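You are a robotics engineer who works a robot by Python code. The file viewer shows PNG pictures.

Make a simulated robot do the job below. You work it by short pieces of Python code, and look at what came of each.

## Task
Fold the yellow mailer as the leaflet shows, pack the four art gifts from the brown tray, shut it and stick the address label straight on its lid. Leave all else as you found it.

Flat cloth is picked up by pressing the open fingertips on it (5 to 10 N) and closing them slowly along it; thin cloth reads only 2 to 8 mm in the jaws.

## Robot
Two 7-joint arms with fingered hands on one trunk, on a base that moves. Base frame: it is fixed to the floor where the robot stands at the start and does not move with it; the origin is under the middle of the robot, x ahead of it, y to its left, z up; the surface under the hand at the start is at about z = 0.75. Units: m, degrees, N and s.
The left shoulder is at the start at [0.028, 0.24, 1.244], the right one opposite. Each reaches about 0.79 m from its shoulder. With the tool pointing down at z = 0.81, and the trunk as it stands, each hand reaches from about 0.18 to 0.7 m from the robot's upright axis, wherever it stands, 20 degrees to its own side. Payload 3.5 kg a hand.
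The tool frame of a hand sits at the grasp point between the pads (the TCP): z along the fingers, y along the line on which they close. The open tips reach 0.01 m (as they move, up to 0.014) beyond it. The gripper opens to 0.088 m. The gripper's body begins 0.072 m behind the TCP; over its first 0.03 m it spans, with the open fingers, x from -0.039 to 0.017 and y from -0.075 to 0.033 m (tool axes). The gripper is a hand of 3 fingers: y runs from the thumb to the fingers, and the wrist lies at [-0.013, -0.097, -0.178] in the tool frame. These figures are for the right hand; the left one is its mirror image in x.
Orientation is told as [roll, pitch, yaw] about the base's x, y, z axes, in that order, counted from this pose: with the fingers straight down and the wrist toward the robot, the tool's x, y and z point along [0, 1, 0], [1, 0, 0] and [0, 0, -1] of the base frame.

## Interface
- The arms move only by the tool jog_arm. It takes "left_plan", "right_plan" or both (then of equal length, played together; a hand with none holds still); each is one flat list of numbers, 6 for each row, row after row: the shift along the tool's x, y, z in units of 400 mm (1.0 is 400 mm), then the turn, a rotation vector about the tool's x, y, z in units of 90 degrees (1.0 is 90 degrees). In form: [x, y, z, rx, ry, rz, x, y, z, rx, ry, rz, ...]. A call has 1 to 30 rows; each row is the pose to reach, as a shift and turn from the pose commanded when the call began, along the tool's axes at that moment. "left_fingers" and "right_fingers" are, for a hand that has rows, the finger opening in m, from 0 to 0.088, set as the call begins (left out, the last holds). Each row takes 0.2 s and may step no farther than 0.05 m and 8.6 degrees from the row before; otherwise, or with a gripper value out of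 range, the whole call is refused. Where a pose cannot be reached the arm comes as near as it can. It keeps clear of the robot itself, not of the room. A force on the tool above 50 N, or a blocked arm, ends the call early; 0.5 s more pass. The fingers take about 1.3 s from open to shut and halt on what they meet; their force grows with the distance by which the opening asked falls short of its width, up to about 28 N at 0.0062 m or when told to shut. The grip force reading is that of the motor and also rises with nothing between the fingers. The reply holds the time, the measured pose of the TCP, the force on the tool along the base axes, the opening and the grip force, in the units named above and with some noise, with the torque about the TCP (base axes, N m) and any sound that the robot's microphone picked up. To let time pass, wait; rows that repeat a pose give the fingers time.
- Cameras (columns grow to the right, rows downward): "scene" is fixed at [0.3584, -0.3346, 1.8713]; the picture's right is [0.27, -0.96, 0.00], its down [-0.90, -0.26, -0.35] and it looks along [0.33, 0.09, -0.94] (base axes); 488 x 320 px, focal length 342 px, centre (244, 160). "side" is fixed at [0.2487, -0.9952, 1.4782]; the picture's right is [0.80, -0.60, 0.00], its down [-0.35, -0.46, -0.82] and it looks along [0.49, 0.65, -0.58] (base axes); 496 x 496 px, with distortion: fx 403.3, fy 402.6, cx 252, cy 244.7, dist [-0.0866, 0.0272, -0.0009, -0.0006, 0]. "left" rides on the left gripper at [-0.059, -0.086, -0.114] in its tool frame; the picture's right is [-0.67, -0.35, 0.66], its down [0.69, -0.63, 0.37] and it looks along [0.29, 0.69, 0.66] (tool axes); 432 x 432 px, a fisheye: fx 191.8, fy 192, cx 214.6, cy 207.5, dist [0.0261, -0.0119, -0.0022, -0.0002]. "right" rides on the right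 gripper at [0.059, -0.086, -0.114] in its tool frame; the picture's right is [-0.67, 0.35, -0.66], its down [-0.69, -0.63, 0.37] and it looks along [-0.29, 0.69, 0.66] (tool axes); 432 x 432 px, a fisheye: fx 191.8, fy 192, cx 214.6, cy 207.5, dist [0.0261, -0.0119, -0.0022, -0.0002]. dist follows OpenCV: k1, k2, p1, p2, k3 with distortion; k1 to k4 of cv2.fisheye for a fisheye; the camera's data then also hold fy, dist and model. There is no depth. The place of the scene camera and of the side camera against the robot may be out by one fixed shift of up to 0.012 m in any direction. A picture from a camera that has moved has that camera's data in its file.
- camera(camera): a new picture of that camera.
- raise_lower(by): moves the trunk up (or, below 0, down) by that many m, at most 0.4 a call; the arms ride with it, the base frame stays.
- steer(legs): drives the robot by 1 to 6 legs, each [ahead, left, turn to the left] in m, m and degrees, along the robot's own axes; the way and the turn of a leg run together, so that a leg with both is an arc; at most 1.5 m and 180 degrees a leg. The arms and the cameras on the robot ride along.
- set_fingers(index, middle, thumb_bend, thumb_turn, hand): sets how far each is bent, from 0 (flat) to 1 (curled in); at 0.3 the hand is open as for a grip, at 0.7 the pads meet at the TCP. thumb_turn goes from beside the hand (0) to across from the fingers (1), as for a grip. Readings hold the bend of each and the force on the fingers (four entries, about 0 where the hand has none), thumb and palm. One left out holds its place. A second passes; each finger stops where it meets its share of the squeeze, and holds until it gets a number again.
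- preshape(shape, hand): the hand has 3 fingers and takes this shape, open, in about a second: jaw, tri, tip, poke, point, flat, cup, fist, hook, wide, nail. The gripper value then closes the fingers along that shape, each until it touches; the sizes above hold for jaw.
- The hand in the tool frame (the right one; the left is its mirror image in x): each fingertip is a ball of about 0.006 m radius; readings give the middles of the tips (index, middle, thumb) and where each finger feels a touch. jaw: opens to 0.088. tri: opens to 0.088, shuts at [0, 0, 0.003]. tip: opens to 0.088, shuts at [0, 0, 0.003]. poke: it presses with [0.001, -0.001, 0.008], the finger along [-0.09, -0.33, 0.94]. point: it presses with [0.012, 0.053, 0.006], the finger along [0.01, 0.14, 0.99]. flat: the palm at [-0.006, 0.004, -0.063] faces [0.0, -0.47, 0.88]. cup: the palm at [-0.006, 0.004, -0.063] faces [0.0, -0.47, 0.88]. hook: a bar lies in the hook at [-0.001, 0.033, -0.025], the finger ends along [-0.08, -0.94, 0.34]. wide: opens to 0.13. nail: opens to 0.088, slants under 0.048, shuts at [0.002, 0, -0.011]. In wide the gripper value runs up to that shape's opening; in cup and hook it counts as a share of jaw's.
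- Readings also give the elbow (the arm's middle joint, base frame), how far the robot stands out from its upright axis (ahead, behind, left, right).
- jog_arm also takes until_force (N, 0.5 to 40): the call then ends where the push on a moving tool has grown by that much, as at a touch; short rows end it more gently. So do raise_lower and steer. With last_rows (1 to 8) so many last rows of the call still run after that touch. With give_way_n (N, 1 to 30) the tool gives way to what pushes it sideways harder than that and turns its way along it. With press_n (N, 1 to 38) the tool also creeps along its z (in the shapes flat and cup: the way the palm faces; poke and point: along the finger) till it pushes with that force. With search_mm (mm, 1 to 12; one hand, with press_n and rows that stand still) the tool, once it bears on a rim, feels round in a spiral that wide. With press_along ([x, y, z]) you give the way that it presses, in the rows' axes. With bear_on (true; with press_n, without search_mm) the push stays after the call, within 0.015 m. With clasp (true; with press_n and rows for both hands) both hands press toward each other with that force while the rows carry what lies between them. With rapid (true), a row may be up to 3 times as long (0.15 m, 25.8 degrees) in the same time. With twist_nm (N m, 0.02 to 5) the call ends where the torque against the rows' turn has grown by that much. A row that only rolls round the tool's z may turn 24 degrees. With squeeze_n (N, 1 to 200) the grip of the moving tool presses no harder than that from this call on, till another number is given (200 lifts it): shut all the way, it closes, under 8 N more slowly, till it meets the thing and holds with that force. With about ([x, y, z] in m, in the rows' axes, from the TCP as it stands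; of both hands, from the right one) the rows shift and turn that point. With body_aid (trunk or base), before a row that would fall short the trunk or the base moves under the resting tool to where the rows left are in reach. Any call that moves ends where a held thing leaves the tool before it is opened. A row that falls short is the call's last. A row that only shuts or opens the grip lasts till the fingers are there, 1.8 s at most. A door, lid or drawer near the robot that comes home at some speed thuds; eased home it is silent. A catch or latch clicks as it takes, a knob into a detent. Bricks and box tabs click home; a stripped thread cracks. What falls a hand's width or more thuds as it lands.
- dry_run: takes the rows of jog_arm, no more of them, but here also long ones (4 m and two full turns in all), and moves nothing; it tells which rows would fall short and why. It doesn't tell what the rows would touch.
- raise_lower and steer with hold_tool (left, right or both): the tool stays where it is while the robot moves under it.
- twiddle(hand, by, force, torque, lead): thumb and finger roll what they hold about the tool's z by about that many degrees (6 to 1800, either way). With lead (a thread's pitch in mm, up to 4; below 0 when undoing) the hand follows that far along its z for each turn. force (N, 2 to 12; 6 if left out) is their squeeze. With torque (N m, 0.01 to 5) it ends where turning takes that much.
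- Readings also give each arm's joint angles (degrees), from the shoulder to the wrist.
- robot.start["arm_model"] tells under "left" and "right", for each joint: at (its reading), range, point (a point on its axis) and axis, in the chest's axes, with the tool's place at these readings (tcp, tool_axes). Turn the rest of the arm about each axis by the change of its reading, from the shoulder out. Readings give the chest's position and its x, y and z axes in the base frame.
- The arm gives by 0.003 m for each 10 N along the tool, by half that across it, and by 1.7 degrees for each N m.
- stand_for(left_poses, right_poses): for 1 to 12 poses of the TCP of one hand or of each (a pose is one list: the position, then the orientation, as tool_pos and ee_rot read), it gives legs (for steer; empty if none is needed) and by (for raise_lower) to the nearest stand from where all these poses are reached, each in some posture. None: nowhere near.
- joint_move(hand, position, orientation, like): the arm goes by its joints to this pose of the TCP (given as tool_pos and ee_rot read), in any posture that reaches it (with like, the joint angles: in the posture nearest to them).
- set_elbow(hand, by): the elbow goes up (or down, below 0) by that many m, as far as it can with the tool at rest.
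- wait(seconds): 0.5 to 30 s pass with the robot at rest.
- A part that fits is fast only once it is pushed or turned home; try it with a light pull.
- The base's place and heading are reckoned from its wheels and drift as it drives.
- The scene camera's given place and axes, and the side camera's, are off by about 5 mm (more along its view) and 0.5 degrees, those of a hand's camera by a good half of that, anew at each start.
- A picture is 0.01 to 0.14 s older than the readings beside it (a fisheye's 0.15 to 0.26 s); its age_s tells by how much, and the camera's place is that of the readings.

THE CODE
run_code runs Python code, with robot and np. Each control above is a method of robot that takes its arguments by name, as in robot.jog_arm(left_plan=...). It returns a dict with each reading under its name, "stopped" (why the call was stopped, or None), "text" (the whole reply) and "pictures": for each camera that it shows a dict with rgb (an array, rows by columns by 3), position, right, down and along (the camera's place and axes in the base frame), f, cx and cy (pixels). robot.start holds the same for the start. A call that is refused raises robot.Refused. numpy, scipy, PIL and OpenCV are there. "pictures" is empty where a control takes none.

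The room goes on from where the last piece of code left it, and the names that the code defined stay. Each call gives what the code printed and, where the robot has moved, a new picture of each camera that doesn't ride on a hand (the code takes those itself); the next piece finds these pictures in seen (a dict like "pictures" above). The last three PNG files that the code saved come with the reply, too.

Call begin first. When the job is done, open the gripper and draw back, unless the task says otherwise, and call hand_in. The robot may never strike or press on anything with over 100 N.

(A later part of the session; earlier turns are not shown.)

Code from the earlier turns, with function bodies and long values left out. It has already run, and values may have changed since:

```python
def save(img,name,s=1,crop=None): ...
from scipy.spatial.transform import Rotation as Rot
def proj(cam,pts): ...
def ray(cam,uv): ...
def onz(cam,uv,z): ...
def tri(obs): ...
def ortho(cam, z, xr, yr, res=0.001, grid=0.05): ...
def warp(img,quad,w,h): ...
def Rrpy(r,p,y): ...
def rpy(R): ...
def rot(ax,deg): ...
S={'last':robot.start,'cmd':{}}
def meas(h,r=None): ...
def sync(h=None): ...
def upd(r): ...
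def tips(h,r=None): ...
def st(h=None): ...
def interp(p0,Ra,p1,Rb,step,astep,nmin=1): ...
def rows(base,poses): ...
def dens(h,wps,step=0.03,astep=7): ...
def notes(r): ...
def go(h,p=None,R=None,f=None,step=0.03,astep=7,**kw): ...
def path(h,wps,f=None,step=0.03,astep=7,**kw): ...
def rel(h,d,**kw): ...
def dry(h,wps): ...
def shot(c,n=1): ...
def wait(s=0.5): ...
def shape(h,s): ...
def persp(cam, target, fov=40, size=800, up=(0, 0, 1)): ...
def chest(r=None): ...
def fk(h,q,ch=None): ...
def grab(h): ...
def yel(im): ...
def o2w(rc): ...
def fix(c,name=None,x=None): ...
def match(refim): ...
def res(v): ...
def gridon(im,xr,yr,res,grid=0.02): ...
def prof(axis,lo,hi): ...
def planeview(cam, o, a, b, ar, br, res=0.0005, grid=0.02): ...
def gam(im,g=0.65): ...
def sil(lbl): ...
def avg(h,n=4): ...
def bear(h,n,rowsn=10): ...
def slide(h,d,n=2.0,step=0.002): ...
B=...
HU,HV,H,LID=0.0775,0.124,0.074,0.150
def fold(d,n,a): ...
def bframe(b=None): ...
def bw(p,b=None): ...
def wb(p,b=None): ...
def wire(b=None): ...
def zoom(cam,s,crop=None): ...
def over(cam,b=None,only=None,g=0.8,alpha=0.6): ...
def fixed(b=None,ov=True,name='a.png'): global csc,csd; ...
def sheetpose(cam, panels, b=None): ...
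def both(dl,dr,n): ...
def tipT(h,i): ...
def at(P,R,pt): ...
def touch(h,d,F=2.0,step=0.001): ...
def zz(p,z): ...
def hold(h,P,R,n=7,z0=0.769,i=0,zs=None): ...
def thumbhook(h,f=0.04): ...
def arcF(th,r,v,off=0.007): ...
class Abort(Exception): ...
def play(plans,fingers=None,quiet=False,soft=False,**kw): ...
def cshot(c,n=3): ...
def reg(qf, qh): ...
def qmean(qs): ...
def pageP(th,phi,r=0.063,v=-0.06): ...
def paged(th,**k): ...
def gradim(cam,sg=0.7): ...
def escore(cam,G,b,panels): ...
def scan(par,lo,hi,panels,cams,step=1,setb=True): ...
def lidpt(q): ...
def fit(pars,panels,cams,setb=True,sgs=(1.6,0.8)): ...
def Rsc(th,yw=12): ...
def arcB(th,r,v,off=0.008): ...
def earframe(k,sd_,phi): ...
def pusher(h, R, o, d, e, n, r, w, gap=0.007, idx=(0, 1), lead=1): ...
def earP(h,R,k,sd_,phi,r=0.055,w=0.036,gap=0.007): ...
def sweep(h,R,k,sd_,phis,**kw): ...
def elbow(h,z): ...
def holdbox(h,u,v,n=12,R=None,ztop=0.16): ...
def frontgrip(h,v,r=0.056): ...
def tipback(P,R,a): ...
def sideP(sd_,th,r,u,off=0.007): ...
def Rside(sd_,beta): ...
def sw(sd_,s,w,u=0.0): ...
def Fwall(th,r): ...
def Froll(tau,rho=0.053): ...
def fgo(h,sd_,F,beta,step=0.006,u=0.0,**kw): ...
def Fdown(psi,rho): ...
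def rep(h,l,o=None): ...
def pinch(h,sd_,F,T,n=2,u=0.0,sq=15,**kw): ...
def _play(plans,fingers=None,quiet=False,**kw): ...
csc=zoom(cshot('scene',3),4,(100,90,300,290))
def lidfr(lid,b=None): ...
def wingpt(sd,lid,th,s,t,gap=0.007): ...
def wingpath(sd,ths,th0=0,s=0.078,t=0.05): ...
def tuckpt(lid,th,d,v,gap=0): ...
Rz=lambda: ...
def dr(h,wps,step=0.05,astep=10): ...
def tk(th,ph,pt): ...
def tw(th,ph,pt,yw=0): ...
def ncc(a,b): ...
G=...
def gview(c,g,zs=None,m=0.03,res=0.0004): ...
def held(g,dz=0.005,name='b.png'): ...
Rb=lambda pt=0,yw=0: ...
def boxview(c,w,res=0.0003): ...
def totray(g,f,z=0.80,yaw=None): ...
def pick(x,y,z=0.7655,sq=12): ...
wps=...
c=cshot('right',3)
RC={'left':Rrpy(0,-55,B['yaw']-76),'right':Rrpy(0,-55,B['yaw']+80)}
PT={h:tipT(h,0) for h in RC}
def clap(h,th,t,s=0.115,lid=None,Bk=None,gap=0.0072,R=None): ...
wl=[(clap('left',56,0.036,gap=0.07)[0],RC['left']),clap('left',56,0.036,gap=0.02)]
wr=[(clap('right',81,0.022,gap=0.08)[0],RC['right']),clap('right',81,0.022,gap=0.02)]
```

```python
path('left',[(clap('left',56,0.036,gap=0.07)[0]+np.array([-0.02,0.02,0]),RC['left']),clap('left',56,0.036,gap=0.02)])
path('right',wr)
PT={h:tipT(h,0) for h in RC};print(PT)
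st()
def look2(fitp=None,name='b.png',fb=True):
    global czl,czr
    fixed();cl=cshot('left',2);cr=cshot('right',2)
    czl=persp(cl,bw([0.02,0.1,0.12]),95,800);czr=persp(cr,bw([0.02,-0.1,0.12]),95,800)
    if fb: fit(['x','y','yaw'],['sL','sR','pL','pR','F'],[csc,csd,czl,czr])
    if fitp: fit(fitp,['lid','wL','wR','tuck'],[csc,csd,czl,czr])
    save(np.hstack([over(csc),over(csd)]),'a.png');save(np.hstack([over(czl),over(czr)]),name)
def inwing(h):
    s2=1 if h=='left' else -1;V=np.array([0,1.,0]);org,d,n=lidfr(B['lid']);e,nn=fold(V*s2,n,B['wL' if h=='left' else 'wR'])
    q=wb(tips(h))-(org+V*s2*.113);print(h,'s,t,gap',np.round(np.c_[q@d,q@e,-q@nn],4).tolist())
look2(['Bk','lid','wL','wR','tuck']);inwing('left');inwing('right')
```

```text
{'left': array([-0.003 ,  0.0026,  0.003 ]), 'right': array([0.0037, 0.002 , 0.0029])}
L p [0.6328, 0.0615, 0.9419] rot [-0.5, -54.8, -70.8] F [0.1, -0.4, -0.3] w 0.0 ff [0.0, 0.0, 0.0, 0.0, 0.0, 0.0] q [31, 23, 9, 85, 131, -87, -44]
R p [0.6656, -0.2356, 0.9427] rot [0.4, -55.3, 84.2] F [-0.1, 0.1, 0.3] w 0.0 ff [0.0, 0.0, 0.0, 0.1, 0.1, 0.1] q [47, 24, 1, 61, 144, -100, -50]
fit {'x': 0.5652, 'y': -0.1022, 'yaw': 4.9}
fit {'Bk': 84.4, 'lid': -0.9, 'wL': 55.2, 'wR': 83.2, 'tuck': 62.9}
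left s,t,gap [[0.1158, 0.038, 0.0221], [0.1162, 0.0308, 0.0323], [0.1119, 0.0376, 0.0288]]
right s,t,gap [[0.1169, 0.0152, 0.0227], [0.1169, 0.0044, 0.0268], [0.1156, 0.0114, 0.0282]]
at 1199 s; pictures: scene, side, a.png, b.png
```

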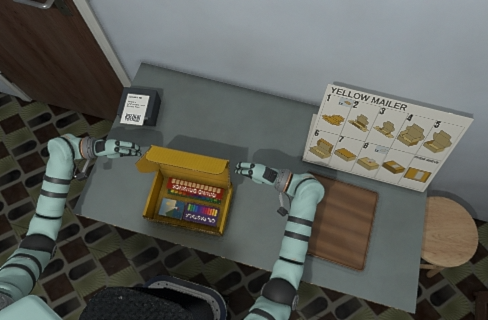

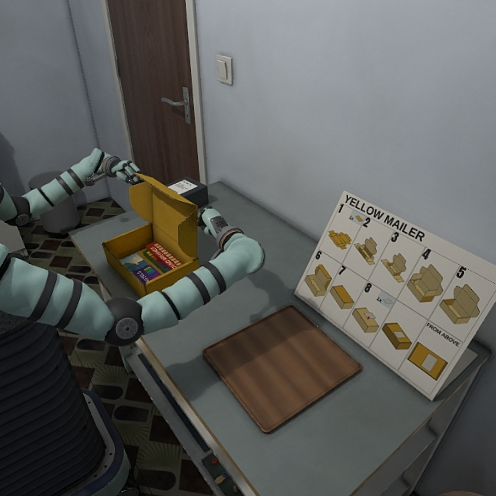

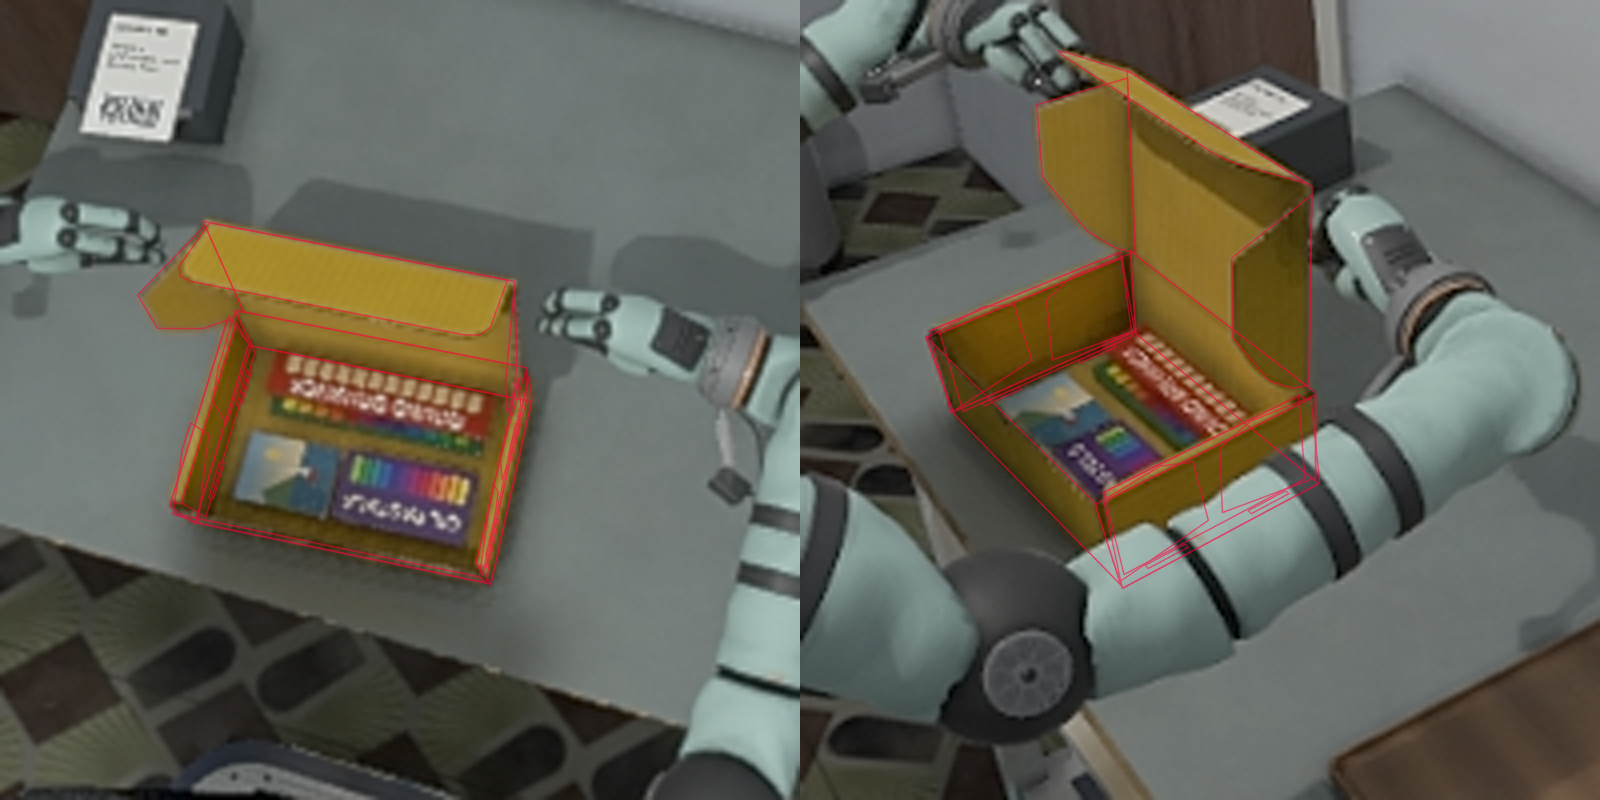

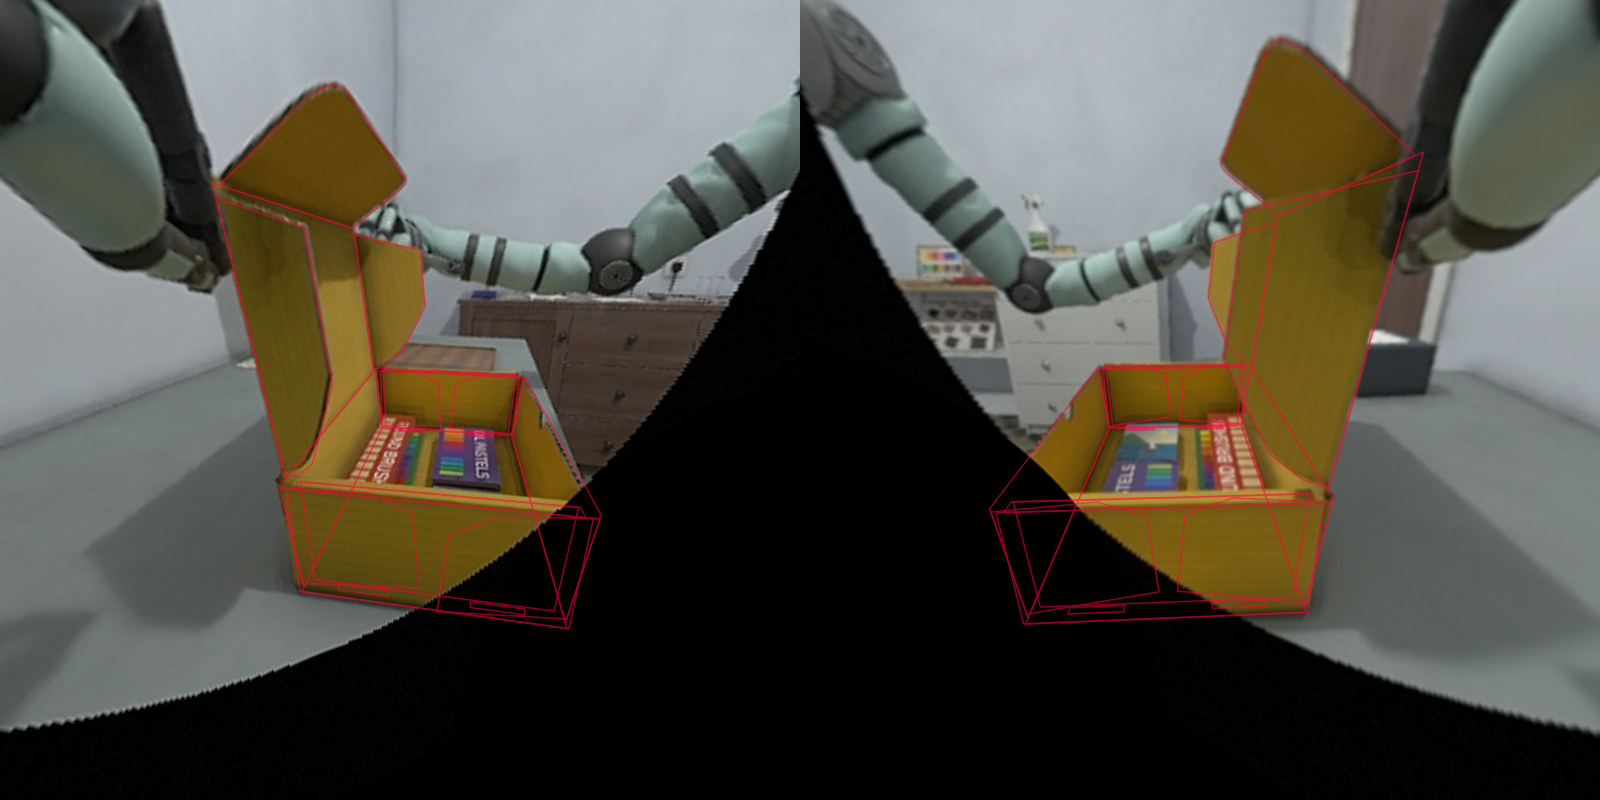

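```python
B.update(Bk=86,lid=-2.7,wR=82)
def two(pl,pr,n=None,step=0.006):
    a=dens('left',[pl],step,4);b=dens('right',[pr],step,4);n=n or max(len(a),len(b))
    def ip(h,t):
        p,R=S['cmd'][h];rv=Rot.from_matrix(R.T@t[1]).as_rotvec()
        return [(p+(t[0]-p)*k/n,R@Rot.from_rotvec(rv*k/n).as_matrix()) for k in range(1,n+1)]
    return play({'left':ip('left',pl),'right':ip('right',pr)})
def rp2(l):
    r=S['last'];M=bframe()[1].T
    print(l,'L',r['left_finger forces'][:5],np.round(M@r['left_force'],1),'R',r['right_finger forces'][:5],np.round(M@r['right_force'],1),r.get('heard') or '')
    if max(np.linalg.norm(r['left_force']),np.linalg.norm(r['right_force']))>FM2[0]: raise Abort('force')
FM2=[10]
two(clap('left',56,0.034,gap=0.008),clap('right',82,0.023,gap=0.008));rp2('near')
for thL,thR,dl in [(63,85,0.5),(70,88,1.5),(78,91,2.5),(86,93,3),(93,95,3)]:
    two(clap('left',thL,0.033,lid=B['lid']+dl),clap('right',thR,0.022,lid=B['lid']+dl));rp2(thL)
B.update(lid=B['lid']+3,wL=92,wR=95)
look2(['Bk','lid','wL','wR']);inwing('left');inwing('right')
```

```text
near L [0.1, 0.0, 0.0, 0.0, 0.1] [-1.4 -0.9 -0.8] R [0.0, 0.0, 0.0, 0.1, 0.0] [ 0.5 -0.9 -0.5] 
63 L [0.0, 0.0, 0.0, 0.0, 0.0] [ 0.3  0.8 -0.1] R [0.0, 0.0, 0.0, 0.0, 0.0] [-0.8 -2.6  0.5] 
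70 L [0.1, 0.0, 0.0, 0.0, 0.0] [ 0.6  2.  -0.2] R [0.0, 0.0, 0.0, 0.0, 0.0] [-1.  -1.6  0.6] 
78 L [0.1, 0.0, 0.0, 0.0, 0.0] [0.2 2.8 0.3] R [0.1, 0.0, 0.0, 0.0, 0.1] [ 0.2 -1.7 -1.1] 
86 L [0.1, 0.1, 0.0, 0.0, 0.0] [0.5 3.3 0.9] R [0.0, 0.0, 0.1, 0.0, 0.1] [ 1.  -2.7 -0.5] 
93 L [0.0, 0.0, 0.0, 0.0, 0.1] [0.5 3.  0.2] R [0.0, 0.0, 0.1, 0.1, 0.0] [ 0.5 -2.  -0.1] 
fit {'x': 0.5636, 'y': -0.1036, 'yaw': 5.9}
fit {'Bk': 86.8, 'lid': -0.1, 'wL': 95.8, 'wR': 98.5}
left s,t,gap [[0.1138, 0.0275, 0.0091], [0.1145, 0.0149, 0.0119], [0.1107, 0.0226, 0.0138]]
right s,t,gap [[0.115, 0.0204, 0.0085], [0.1144, 0.0089, 0.0098], [0.1125, 0.0149, 0.0123]]
at 1203 s; pictures: scene, side, a.png, b.png
```

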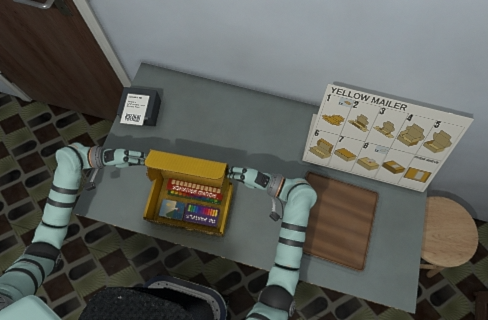

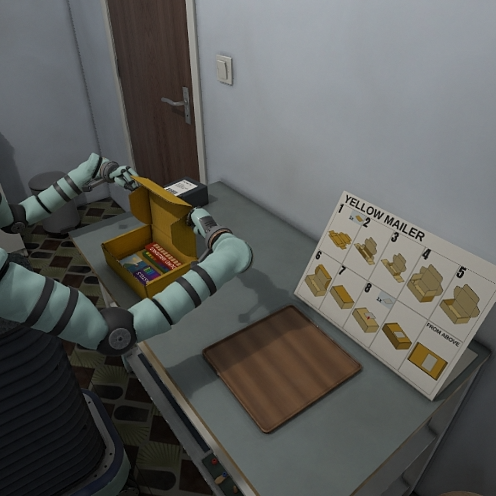

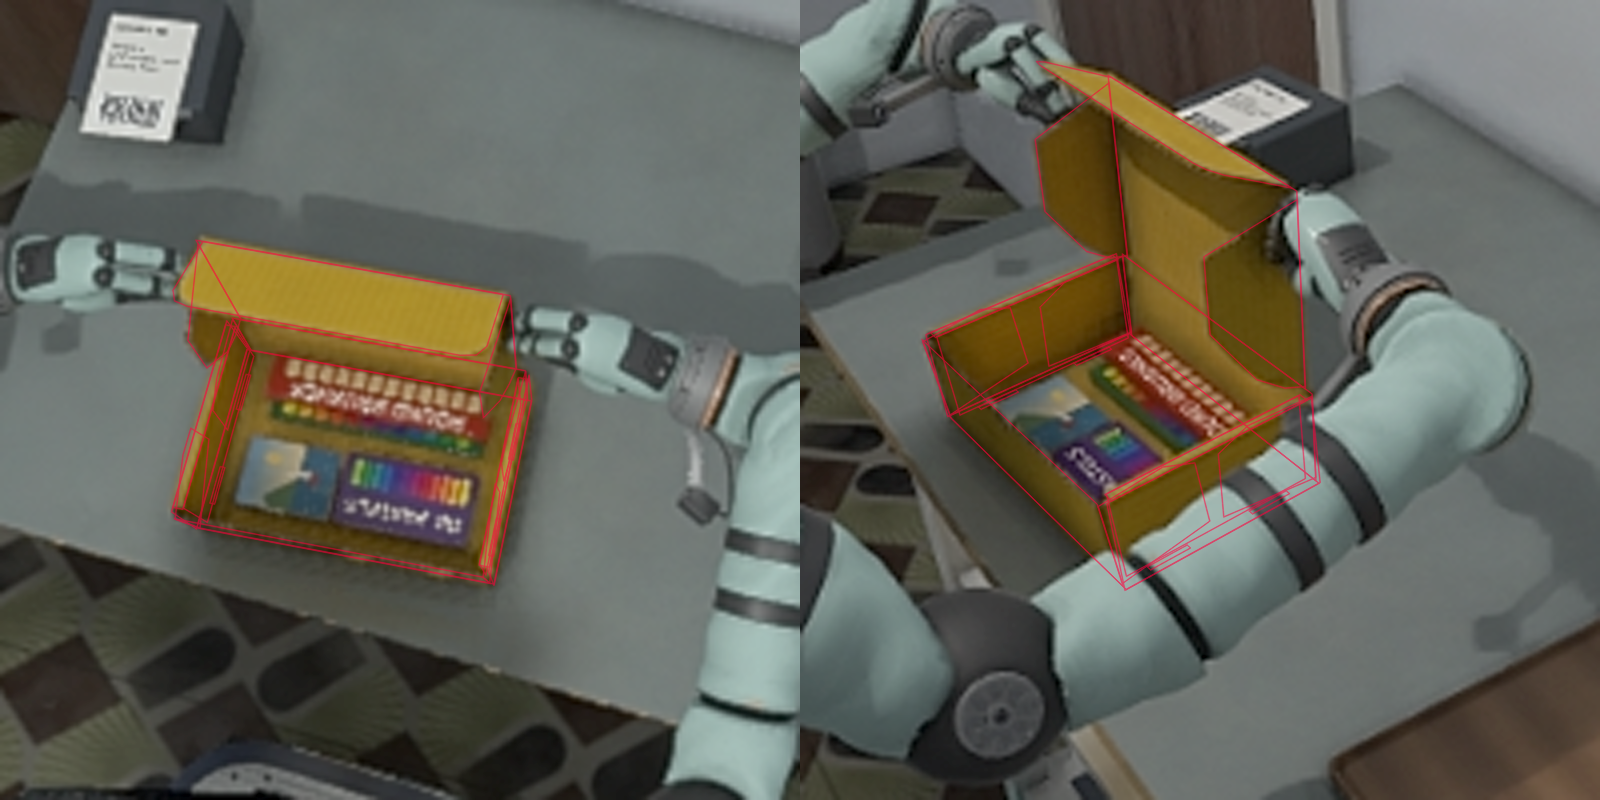

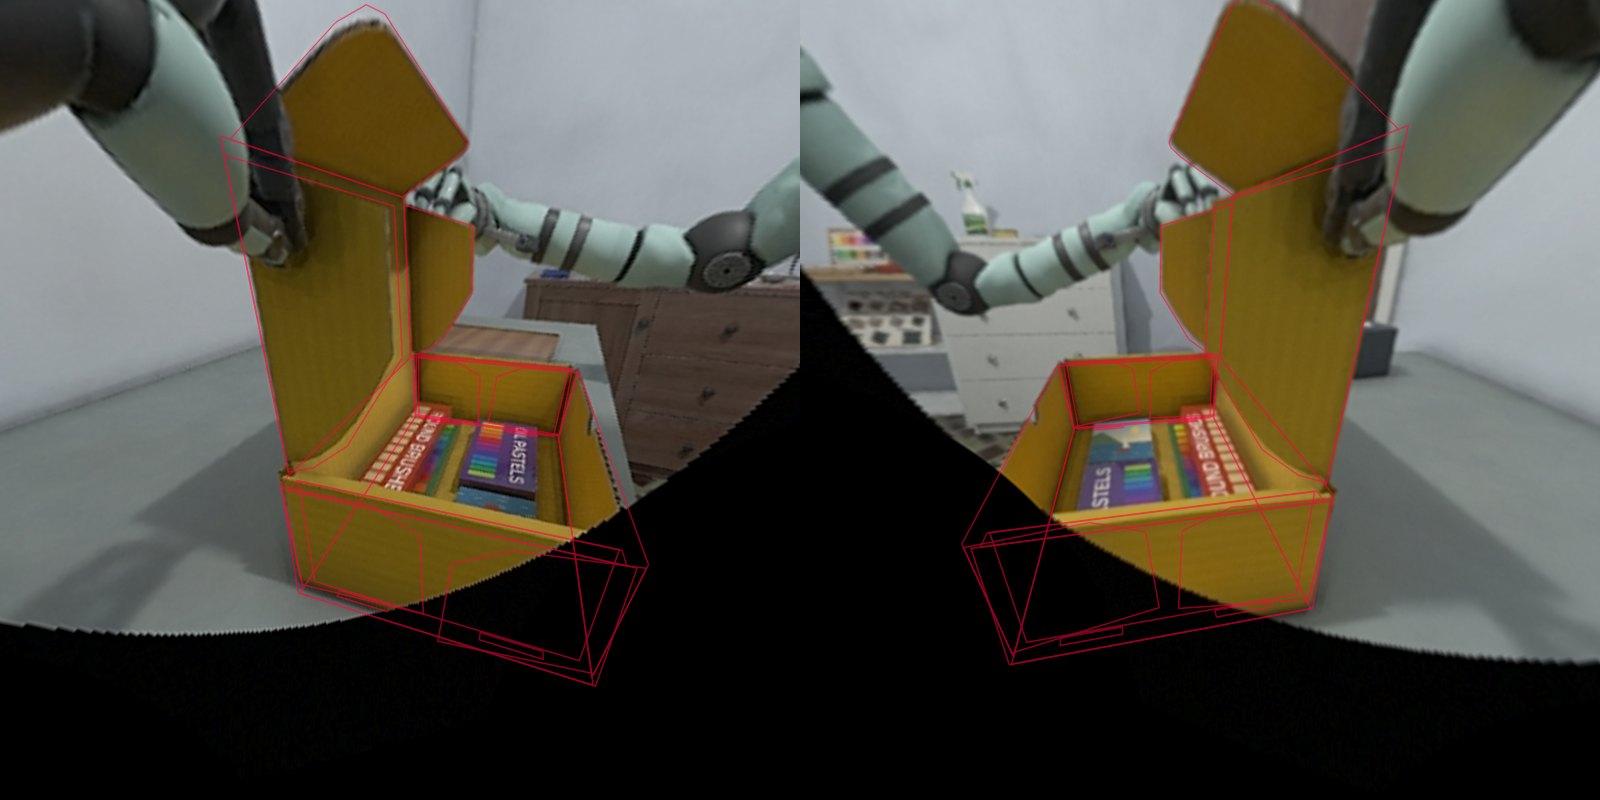

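```python
def anchor():
    global AN
    org,d,n=lidfr(B['lid']);AN={}
    for h in ['left','right']:
        p,R=S['cmd'][h];q=wb(p+R@PT[h])-org;AN[h]=(q@d,q@n,q[1],R)
    print(AN['left'][:3],AN['right'][:3])
def swing(phabs,Bk,frac=0.0,ph0=0):
    b=dict(B,Bk=Bk);org,d,n=lidfr(phabs-(Bk-90),b);o=[]
    for h in ['left','right']:
        s,t,v,R=AN[h];Rn=Rot.from_rotvec(-bframe()[1][:,1]*np.radians(frac*(phabs-ph0))).as_matrix()@R
        o.append((at(bw(org+d*s+n*t+np.array([0,v,0])),Rn,PT[h]),Rn))
    return o
anchor();ph0=B['Bk']-90+B['lid'];print(ph0)
for ph,Bk in [(1,88.5),(5,90),(9,91.5),(13,92),(17,92),(21,92)]:
    two(*swing(ph,Bk,0.4,ph0),step=0.004);rp2(ph)
B.update(Bk=92,lid=17)
look2(['Bk','lid','wL','wR']);inwing('left');inwing('right')
```

```text
(np.float64(0.11544289615579413), np.float64(0.027706770361649), np.float64(0.11868145495816143)) (np.float64(0.11512967499647568), np.float64(0.021045333472185658), np.float64(-0.11818859373276033))
-3.300000000000003
1 L [0.1, 0.0, 0.0, 0.0, 0.0] [0.4 2.3 1.2] R [0.1, 0.0, 0.0, 0.0, 0.1] [ 0.4 -1.4  0. ] 
5 L [0.0, 0.0, 0.0, 0.0, 0.0] [-0.7  2.3 -0.3] R [0.0, 0.1, 0.0, 0.1, 0.0] [-0.1 -1.6  0.4] 
9 L [0.0, 0.1, 0.0, 0.0, 0.0] [0.1 2.1 0.2] R [0.0, 0.1, 0.0, 0.0, 0.0] [ 0.1 -0.9  0.5] 
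13 L [0.0, 0.1, 0.1, 0.1, 0.0] [0.5 0.6 0.7] R [0.0, 0.0, 0.1, 0.1, 0.1] [ 0.7 -0.5 -0.1] 
17 L [0.0, 0.0, 0.0, 0.0, 0.0] [-0.3  1.1 -0.8] R [0.0, 0.0, 0.1, 0.0, 0.0] [ 0.4 -0.   0.4] 
21 L [0.0, 0.9, 0.0, 0.0, 0.1] [-0.   1.5 -0.5] R [0.0, 0.0, 0.0, 0.1, 0.0] [ 0.  -0.8  0.6] 
fit {'x': 0.5616, 'y': -0.1059, 'yaw': 6.8}
fit {'Bk': 93.5, 'lid': 17.7, 'wL': 97.1, 'wR': 98.5}
left s,t,gap [[0.1122, 0.02, 0.0107], [0.1098, 0.008, 0.0126], [0.108, 0.0163, 0.015]]
right s,t,gap [[0.1135, 0.0176, 0.007], [0.1101, 0.0066, 0.0085], [0.1099, 0.0128, 0.0109]]
at 1209 s; pictures: scene, side, a.png, b.png
```

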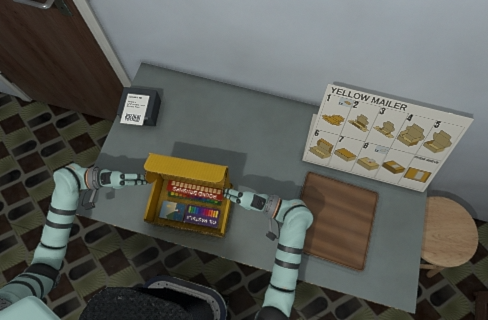

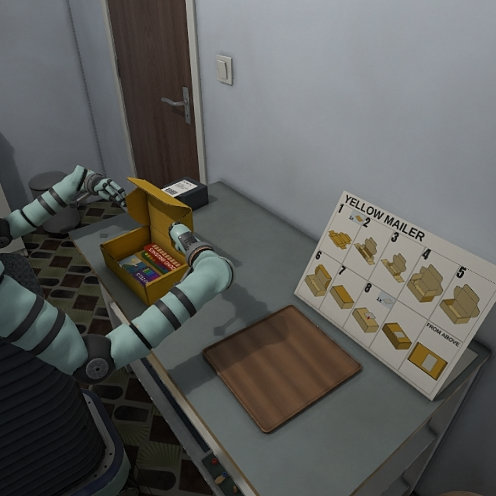

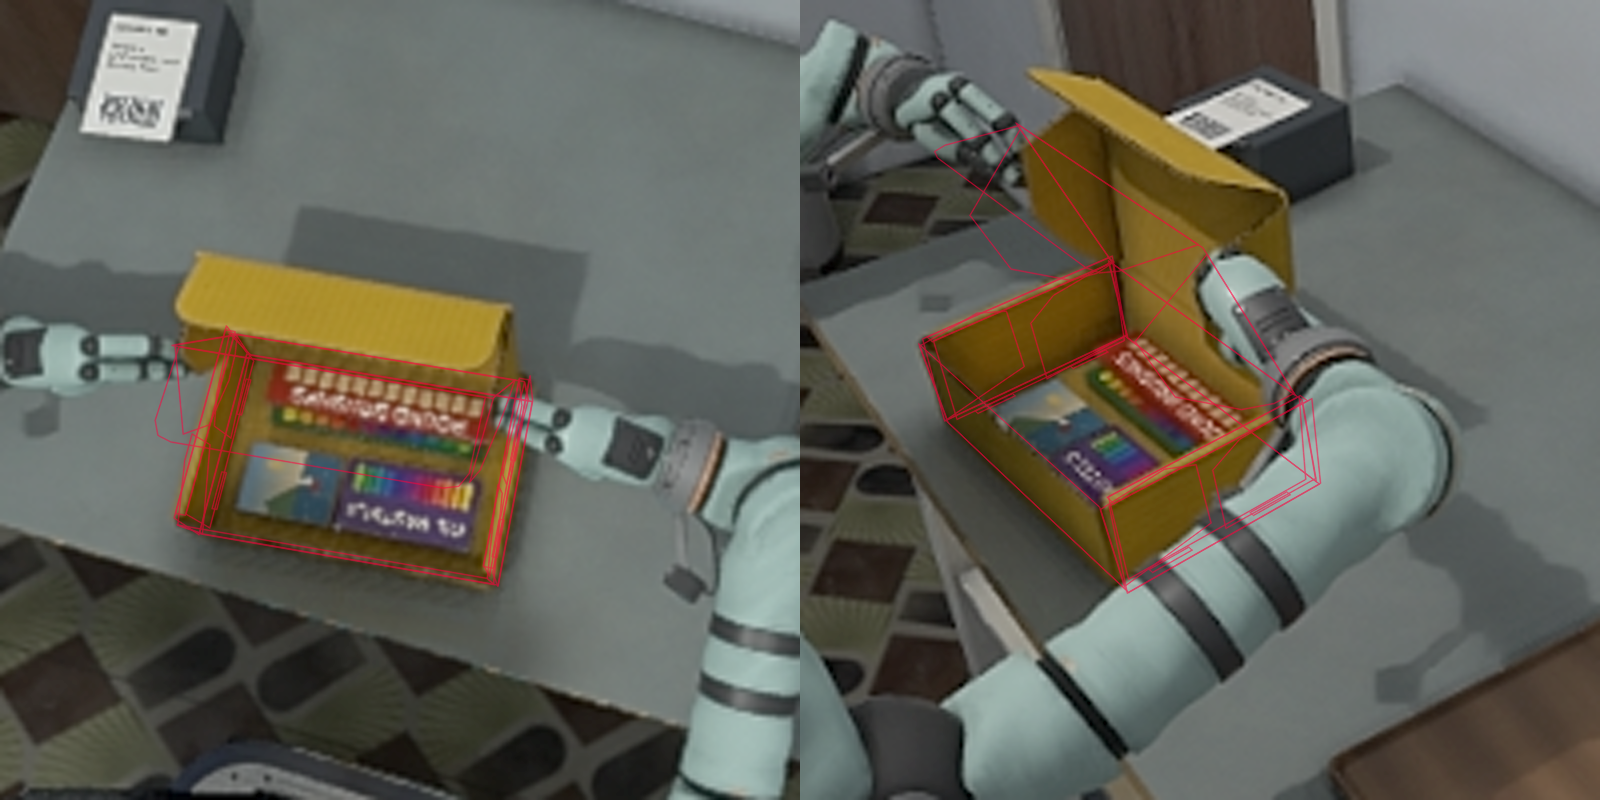

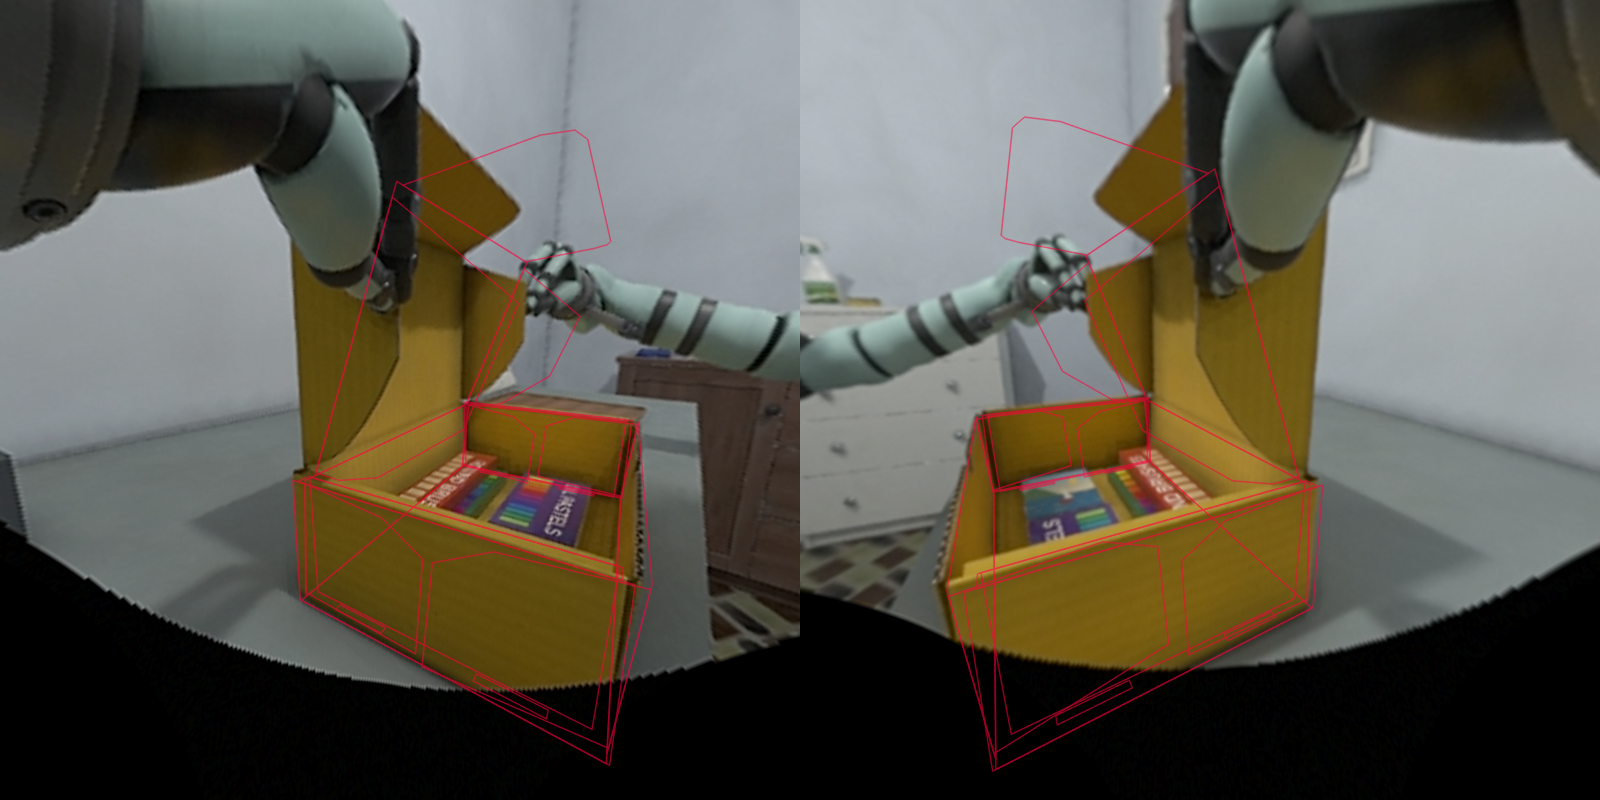

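```python
M=bframe()[1]
for k in range(3):
    two((S['cmd']['left'][0]+M[:,1]*0.012,S['cmd']['left'][1]),(S['cmd']['right'][0]-M[:,1]*0.012,S['cmd']['right'][1]),step=0.004);rp2(k)
two((S['cmd']['left'][0]+M[:,1]*0.05,S['cmd']['left'][1]),(S['cmd']['right'][0]-M[:,1]*0.05,S['cmd']['right'][1]),step=0.015)
B.update(Bk=87,lid=-1,wL=68,wR=82)
look2(['Bk','lid','wL','wR','tuck'])
```

```text
0 L [0.1, 0.3, 0.0, 0.0, 0.0] [ 0.7 -0.9  0.6] R [0.0, 0.0, 0.0, 0.0, 0.1] [-0.  -0.2 -0.5] 
1 L [0.0, 0.0, 0.1, 0.0, 0.0] [-0.5 -0.2  0.5] R [0.0, 0.0, 0.0, 0.0, 0.0] [ 1.3 -0.2 -0.2] 
2 L [0.1, 0.0, 0.0, 0.0, 0.1] [ 0.2 -0.5  0.4] R [0.0, 0.0, 0.0, 0.0, 0.1] [-0.1  0.4  0.1] 
fit {'x': 0.5604, 'y': -0.1062, 'yaw': 5.6}
fit {'Bk': 87.2, 'lid': -0.0, 'wL': 65.9, 'wR': 79.9, 'tuck': 63.3}
at 1213 s; pictures: scene, side, a.png, b.png
```

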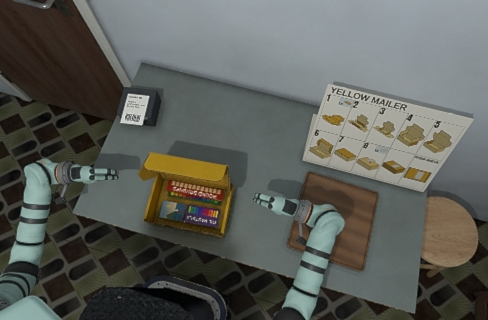

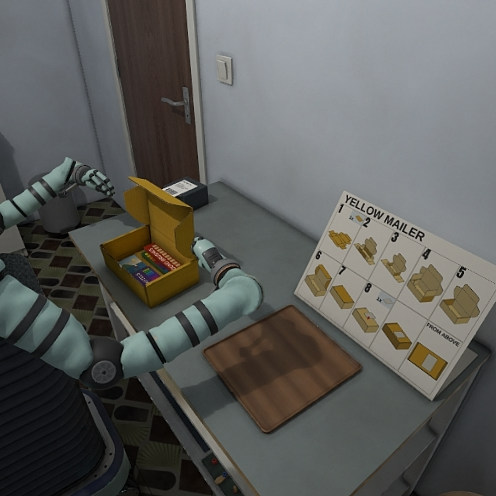

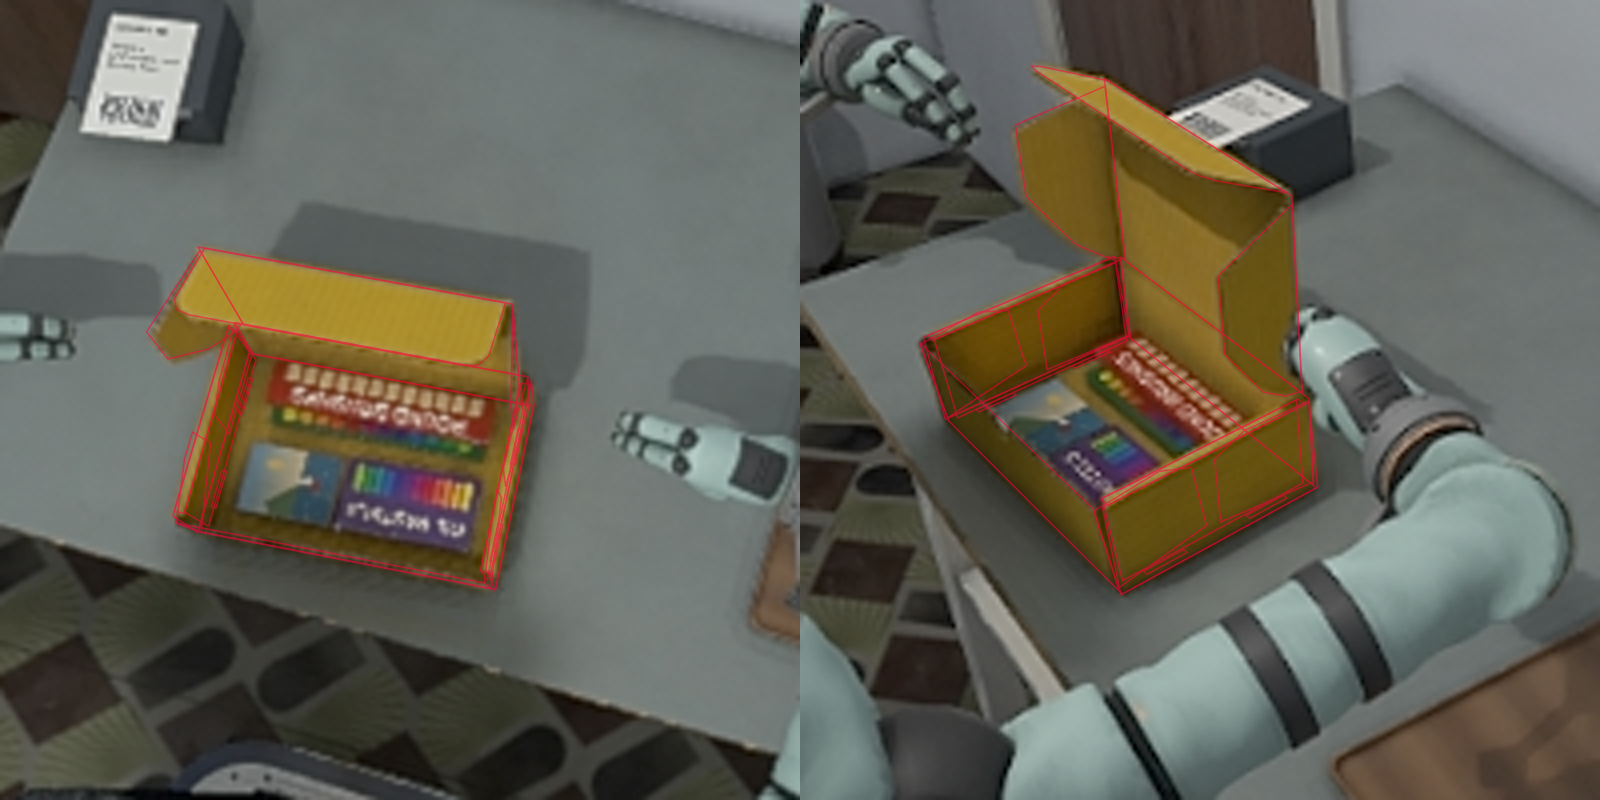

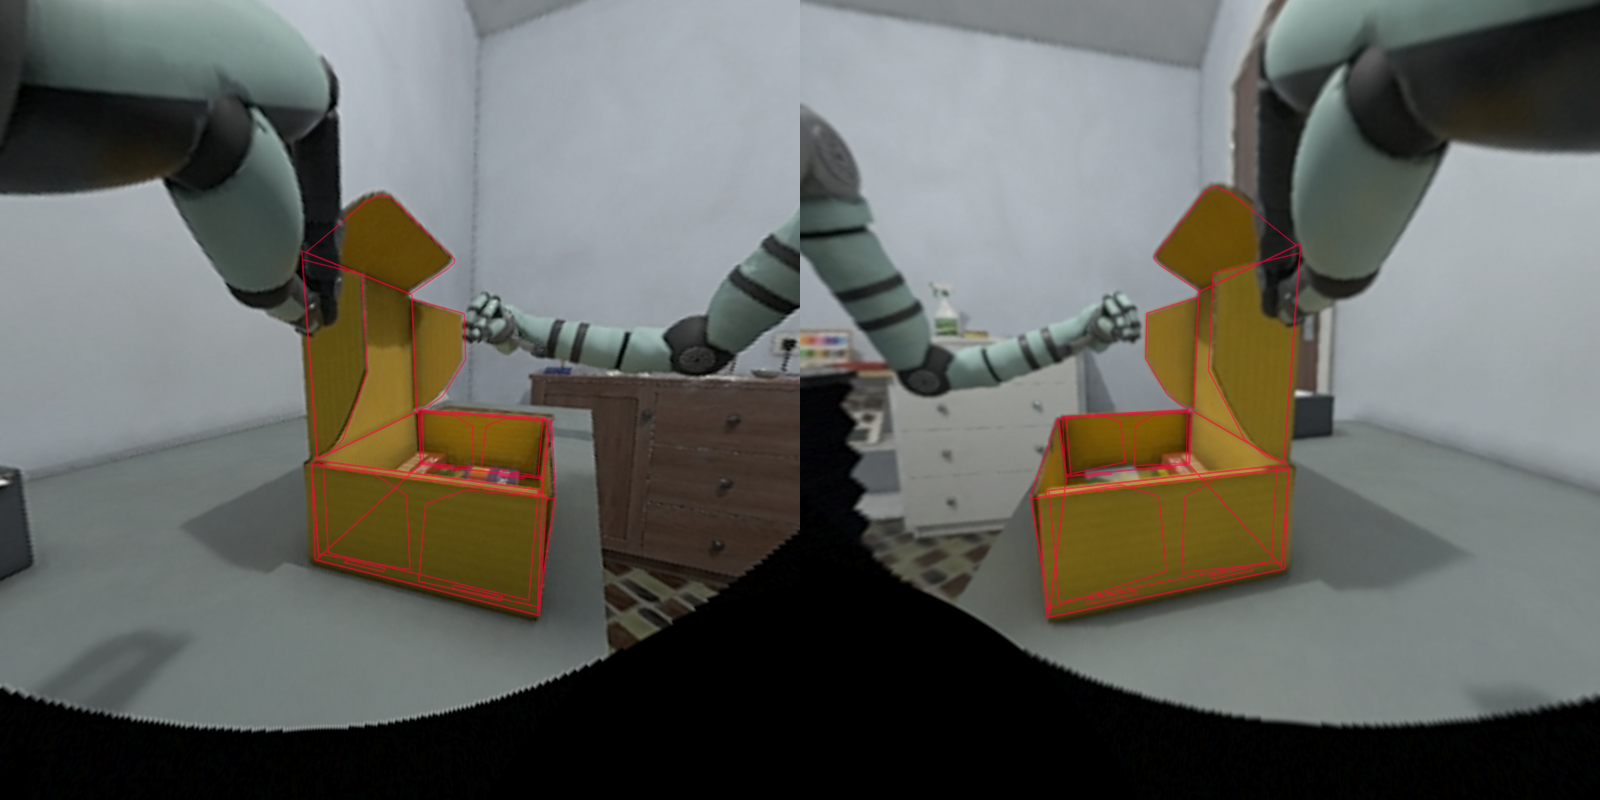

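```python
B.update(x=0.5615,yaw=6.0)
for h in ['left','right']: go(h,f=0.054)
wait(0.6)
TT={h:np.array(S['last'][h+'_fingertips']) for h in ['left','right']};print(TT)
def nat(h,phabs,Bk,thw=95,lift=0.0,out=0.0,beta=65,dT=0.02,tk=None):
    s2=1 if h=='left' else -1;V=np.array([0,1.,0]);b=dict(B,Bk=Bk);org,d,n=lidfr(phabs-(Bk-90),b)
    e,nn=fold(d,n,B['tuck'] if tk is None else tk);o=-nn;vin=-V*s2;be=np.radians(beta)
    y=o*np.sin(be)+vin*np.cos(be);z=-o*np.cos(be)+vin*np.sin(be);Rl=np.c_[np.cross(y,z),y,z]
    fm=TT[h][:2].mean(0);dth=Rl@(TT[h][2]-fm)
    F=org+d*LID+e*dT+o*(0.0075+lift);Th=F+dth
    t=(Th-org)@n;s=(Th-org)@d
    vt=0.113+t/np.tan(np.radians(thw))+0.0072/np.sin(np.radians(thw))+out
    F[1]=s2*vt-dth[1]
    R=bframe()[1]@Rl;nat.info=(round(s,4),round(t,4),round(F[1],4))
    return (at(bw(F),R,fm),R)
ph0=B['Bk']-90+B['lid']
for h,th in [('left',66),('right',80)]:
    w=[nat(h,ph0,87.2,th,0.012,0.06),nat(h,ph0,87.2,th,0.005,0.006),nat(h,ph0,87.2)]+[nat(h,p,92) for p in [10,25,40,56]]
    print(nat.info,np.round(wb(w[0][0]),3));dr(h,w)
```

```text
{'left': array([[-0.0056,  0.0339,  0.0029],
       [ 0.01  ,  0.0321,  0.0053],
       [ 0.0002, -0.0344,  0.0032]]), 'right': array([[ 0.0061,  0.0331,  0.004 ],
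       [-0.0087,  0.0329,  0.0035],
       [-0.0005, -0.0332,  0.0019]])}
(np.float64(0.1124), np.float64(0.0436), np.float64(0.0871)) [0.065 0.186 0.227]
16 every row is in reach
(np.float64(0.1131), np.float64(0.0418), np.float64(-0.0869)) [ 0.066 -0.174  0.227]
16 every row is in reach
at 1216 s; pictures: scene, side
```

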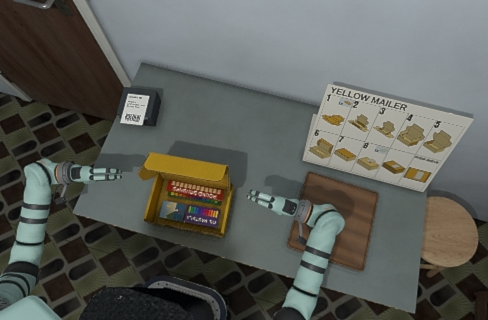

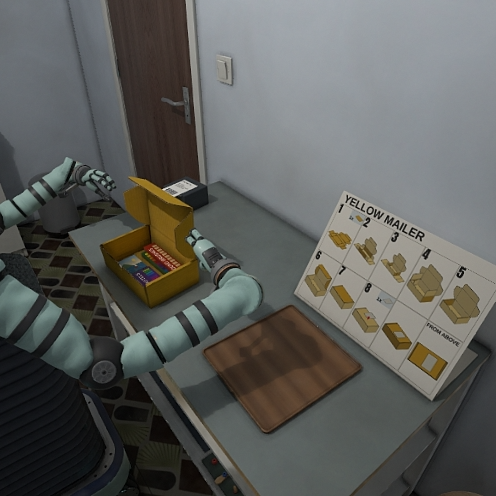

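```python
two(nat('left',ph0,87.2,66,0.012,0.06),nat('right',ph0,87.2,80,0.012,0.06),step=0.015)
two(nat('left',ph0,87.2,66,0.008,0.006),nat('right',ph0,87.2,80,0.008,0.006),step=0.012);rp2('near')
def intuck(h):
    org,d,n=lidfr(B['lid']);e,nn=fold(d,n,B['tuck']);q=wb(tips(h))-(org+d*LID);print(h,'tuck d,v,gap',np.round(np.c_[q@e,q[:,1],-q@nn][:2],4).tolist())
look2(['Bk','lid','wL','wR','tuck'])
for h in ['left','right']: inwing(h);intuck(h)
```

```text
near L [0.1, 0.1, 0.0, 0.0, 0.0] [0.5 0.2 0.2] R [0.0, 0.0, 0.1, 0.1, 0.1] [-0.4  0.1 -0.2] 
fit {'x': 0.5587, 'y': -0.1061, 'yaw': 5.9}
fit {'Bk': 86.9, 'lid': 0.0, 'wL': 70.0, 'wR': 79.2, 'tuck': 62.9}
left s,t,gap [[0.1782, 0.0156, -0.0024], [0.1689, 0.0031, 0.0007], [0.1202, 0.0465, 0.017]]
left tuck d,v,gap [[0.0266, 0.1161, 0.0181], [0.011, 0.1147, 0.0156]]
right s,t,gap [[0.1748, 0.0143, -0.0123], [0.1682, 0.0014, -0.0093], [0.1187, 0.0399, 0.0131]]
right tuck d,v,gap [[0.0259, -0.1036, 0.0146], [0.0111, -0.1041, 0.0148]]
at 1220 s; pictures: scene, side, a.png, b.png
```

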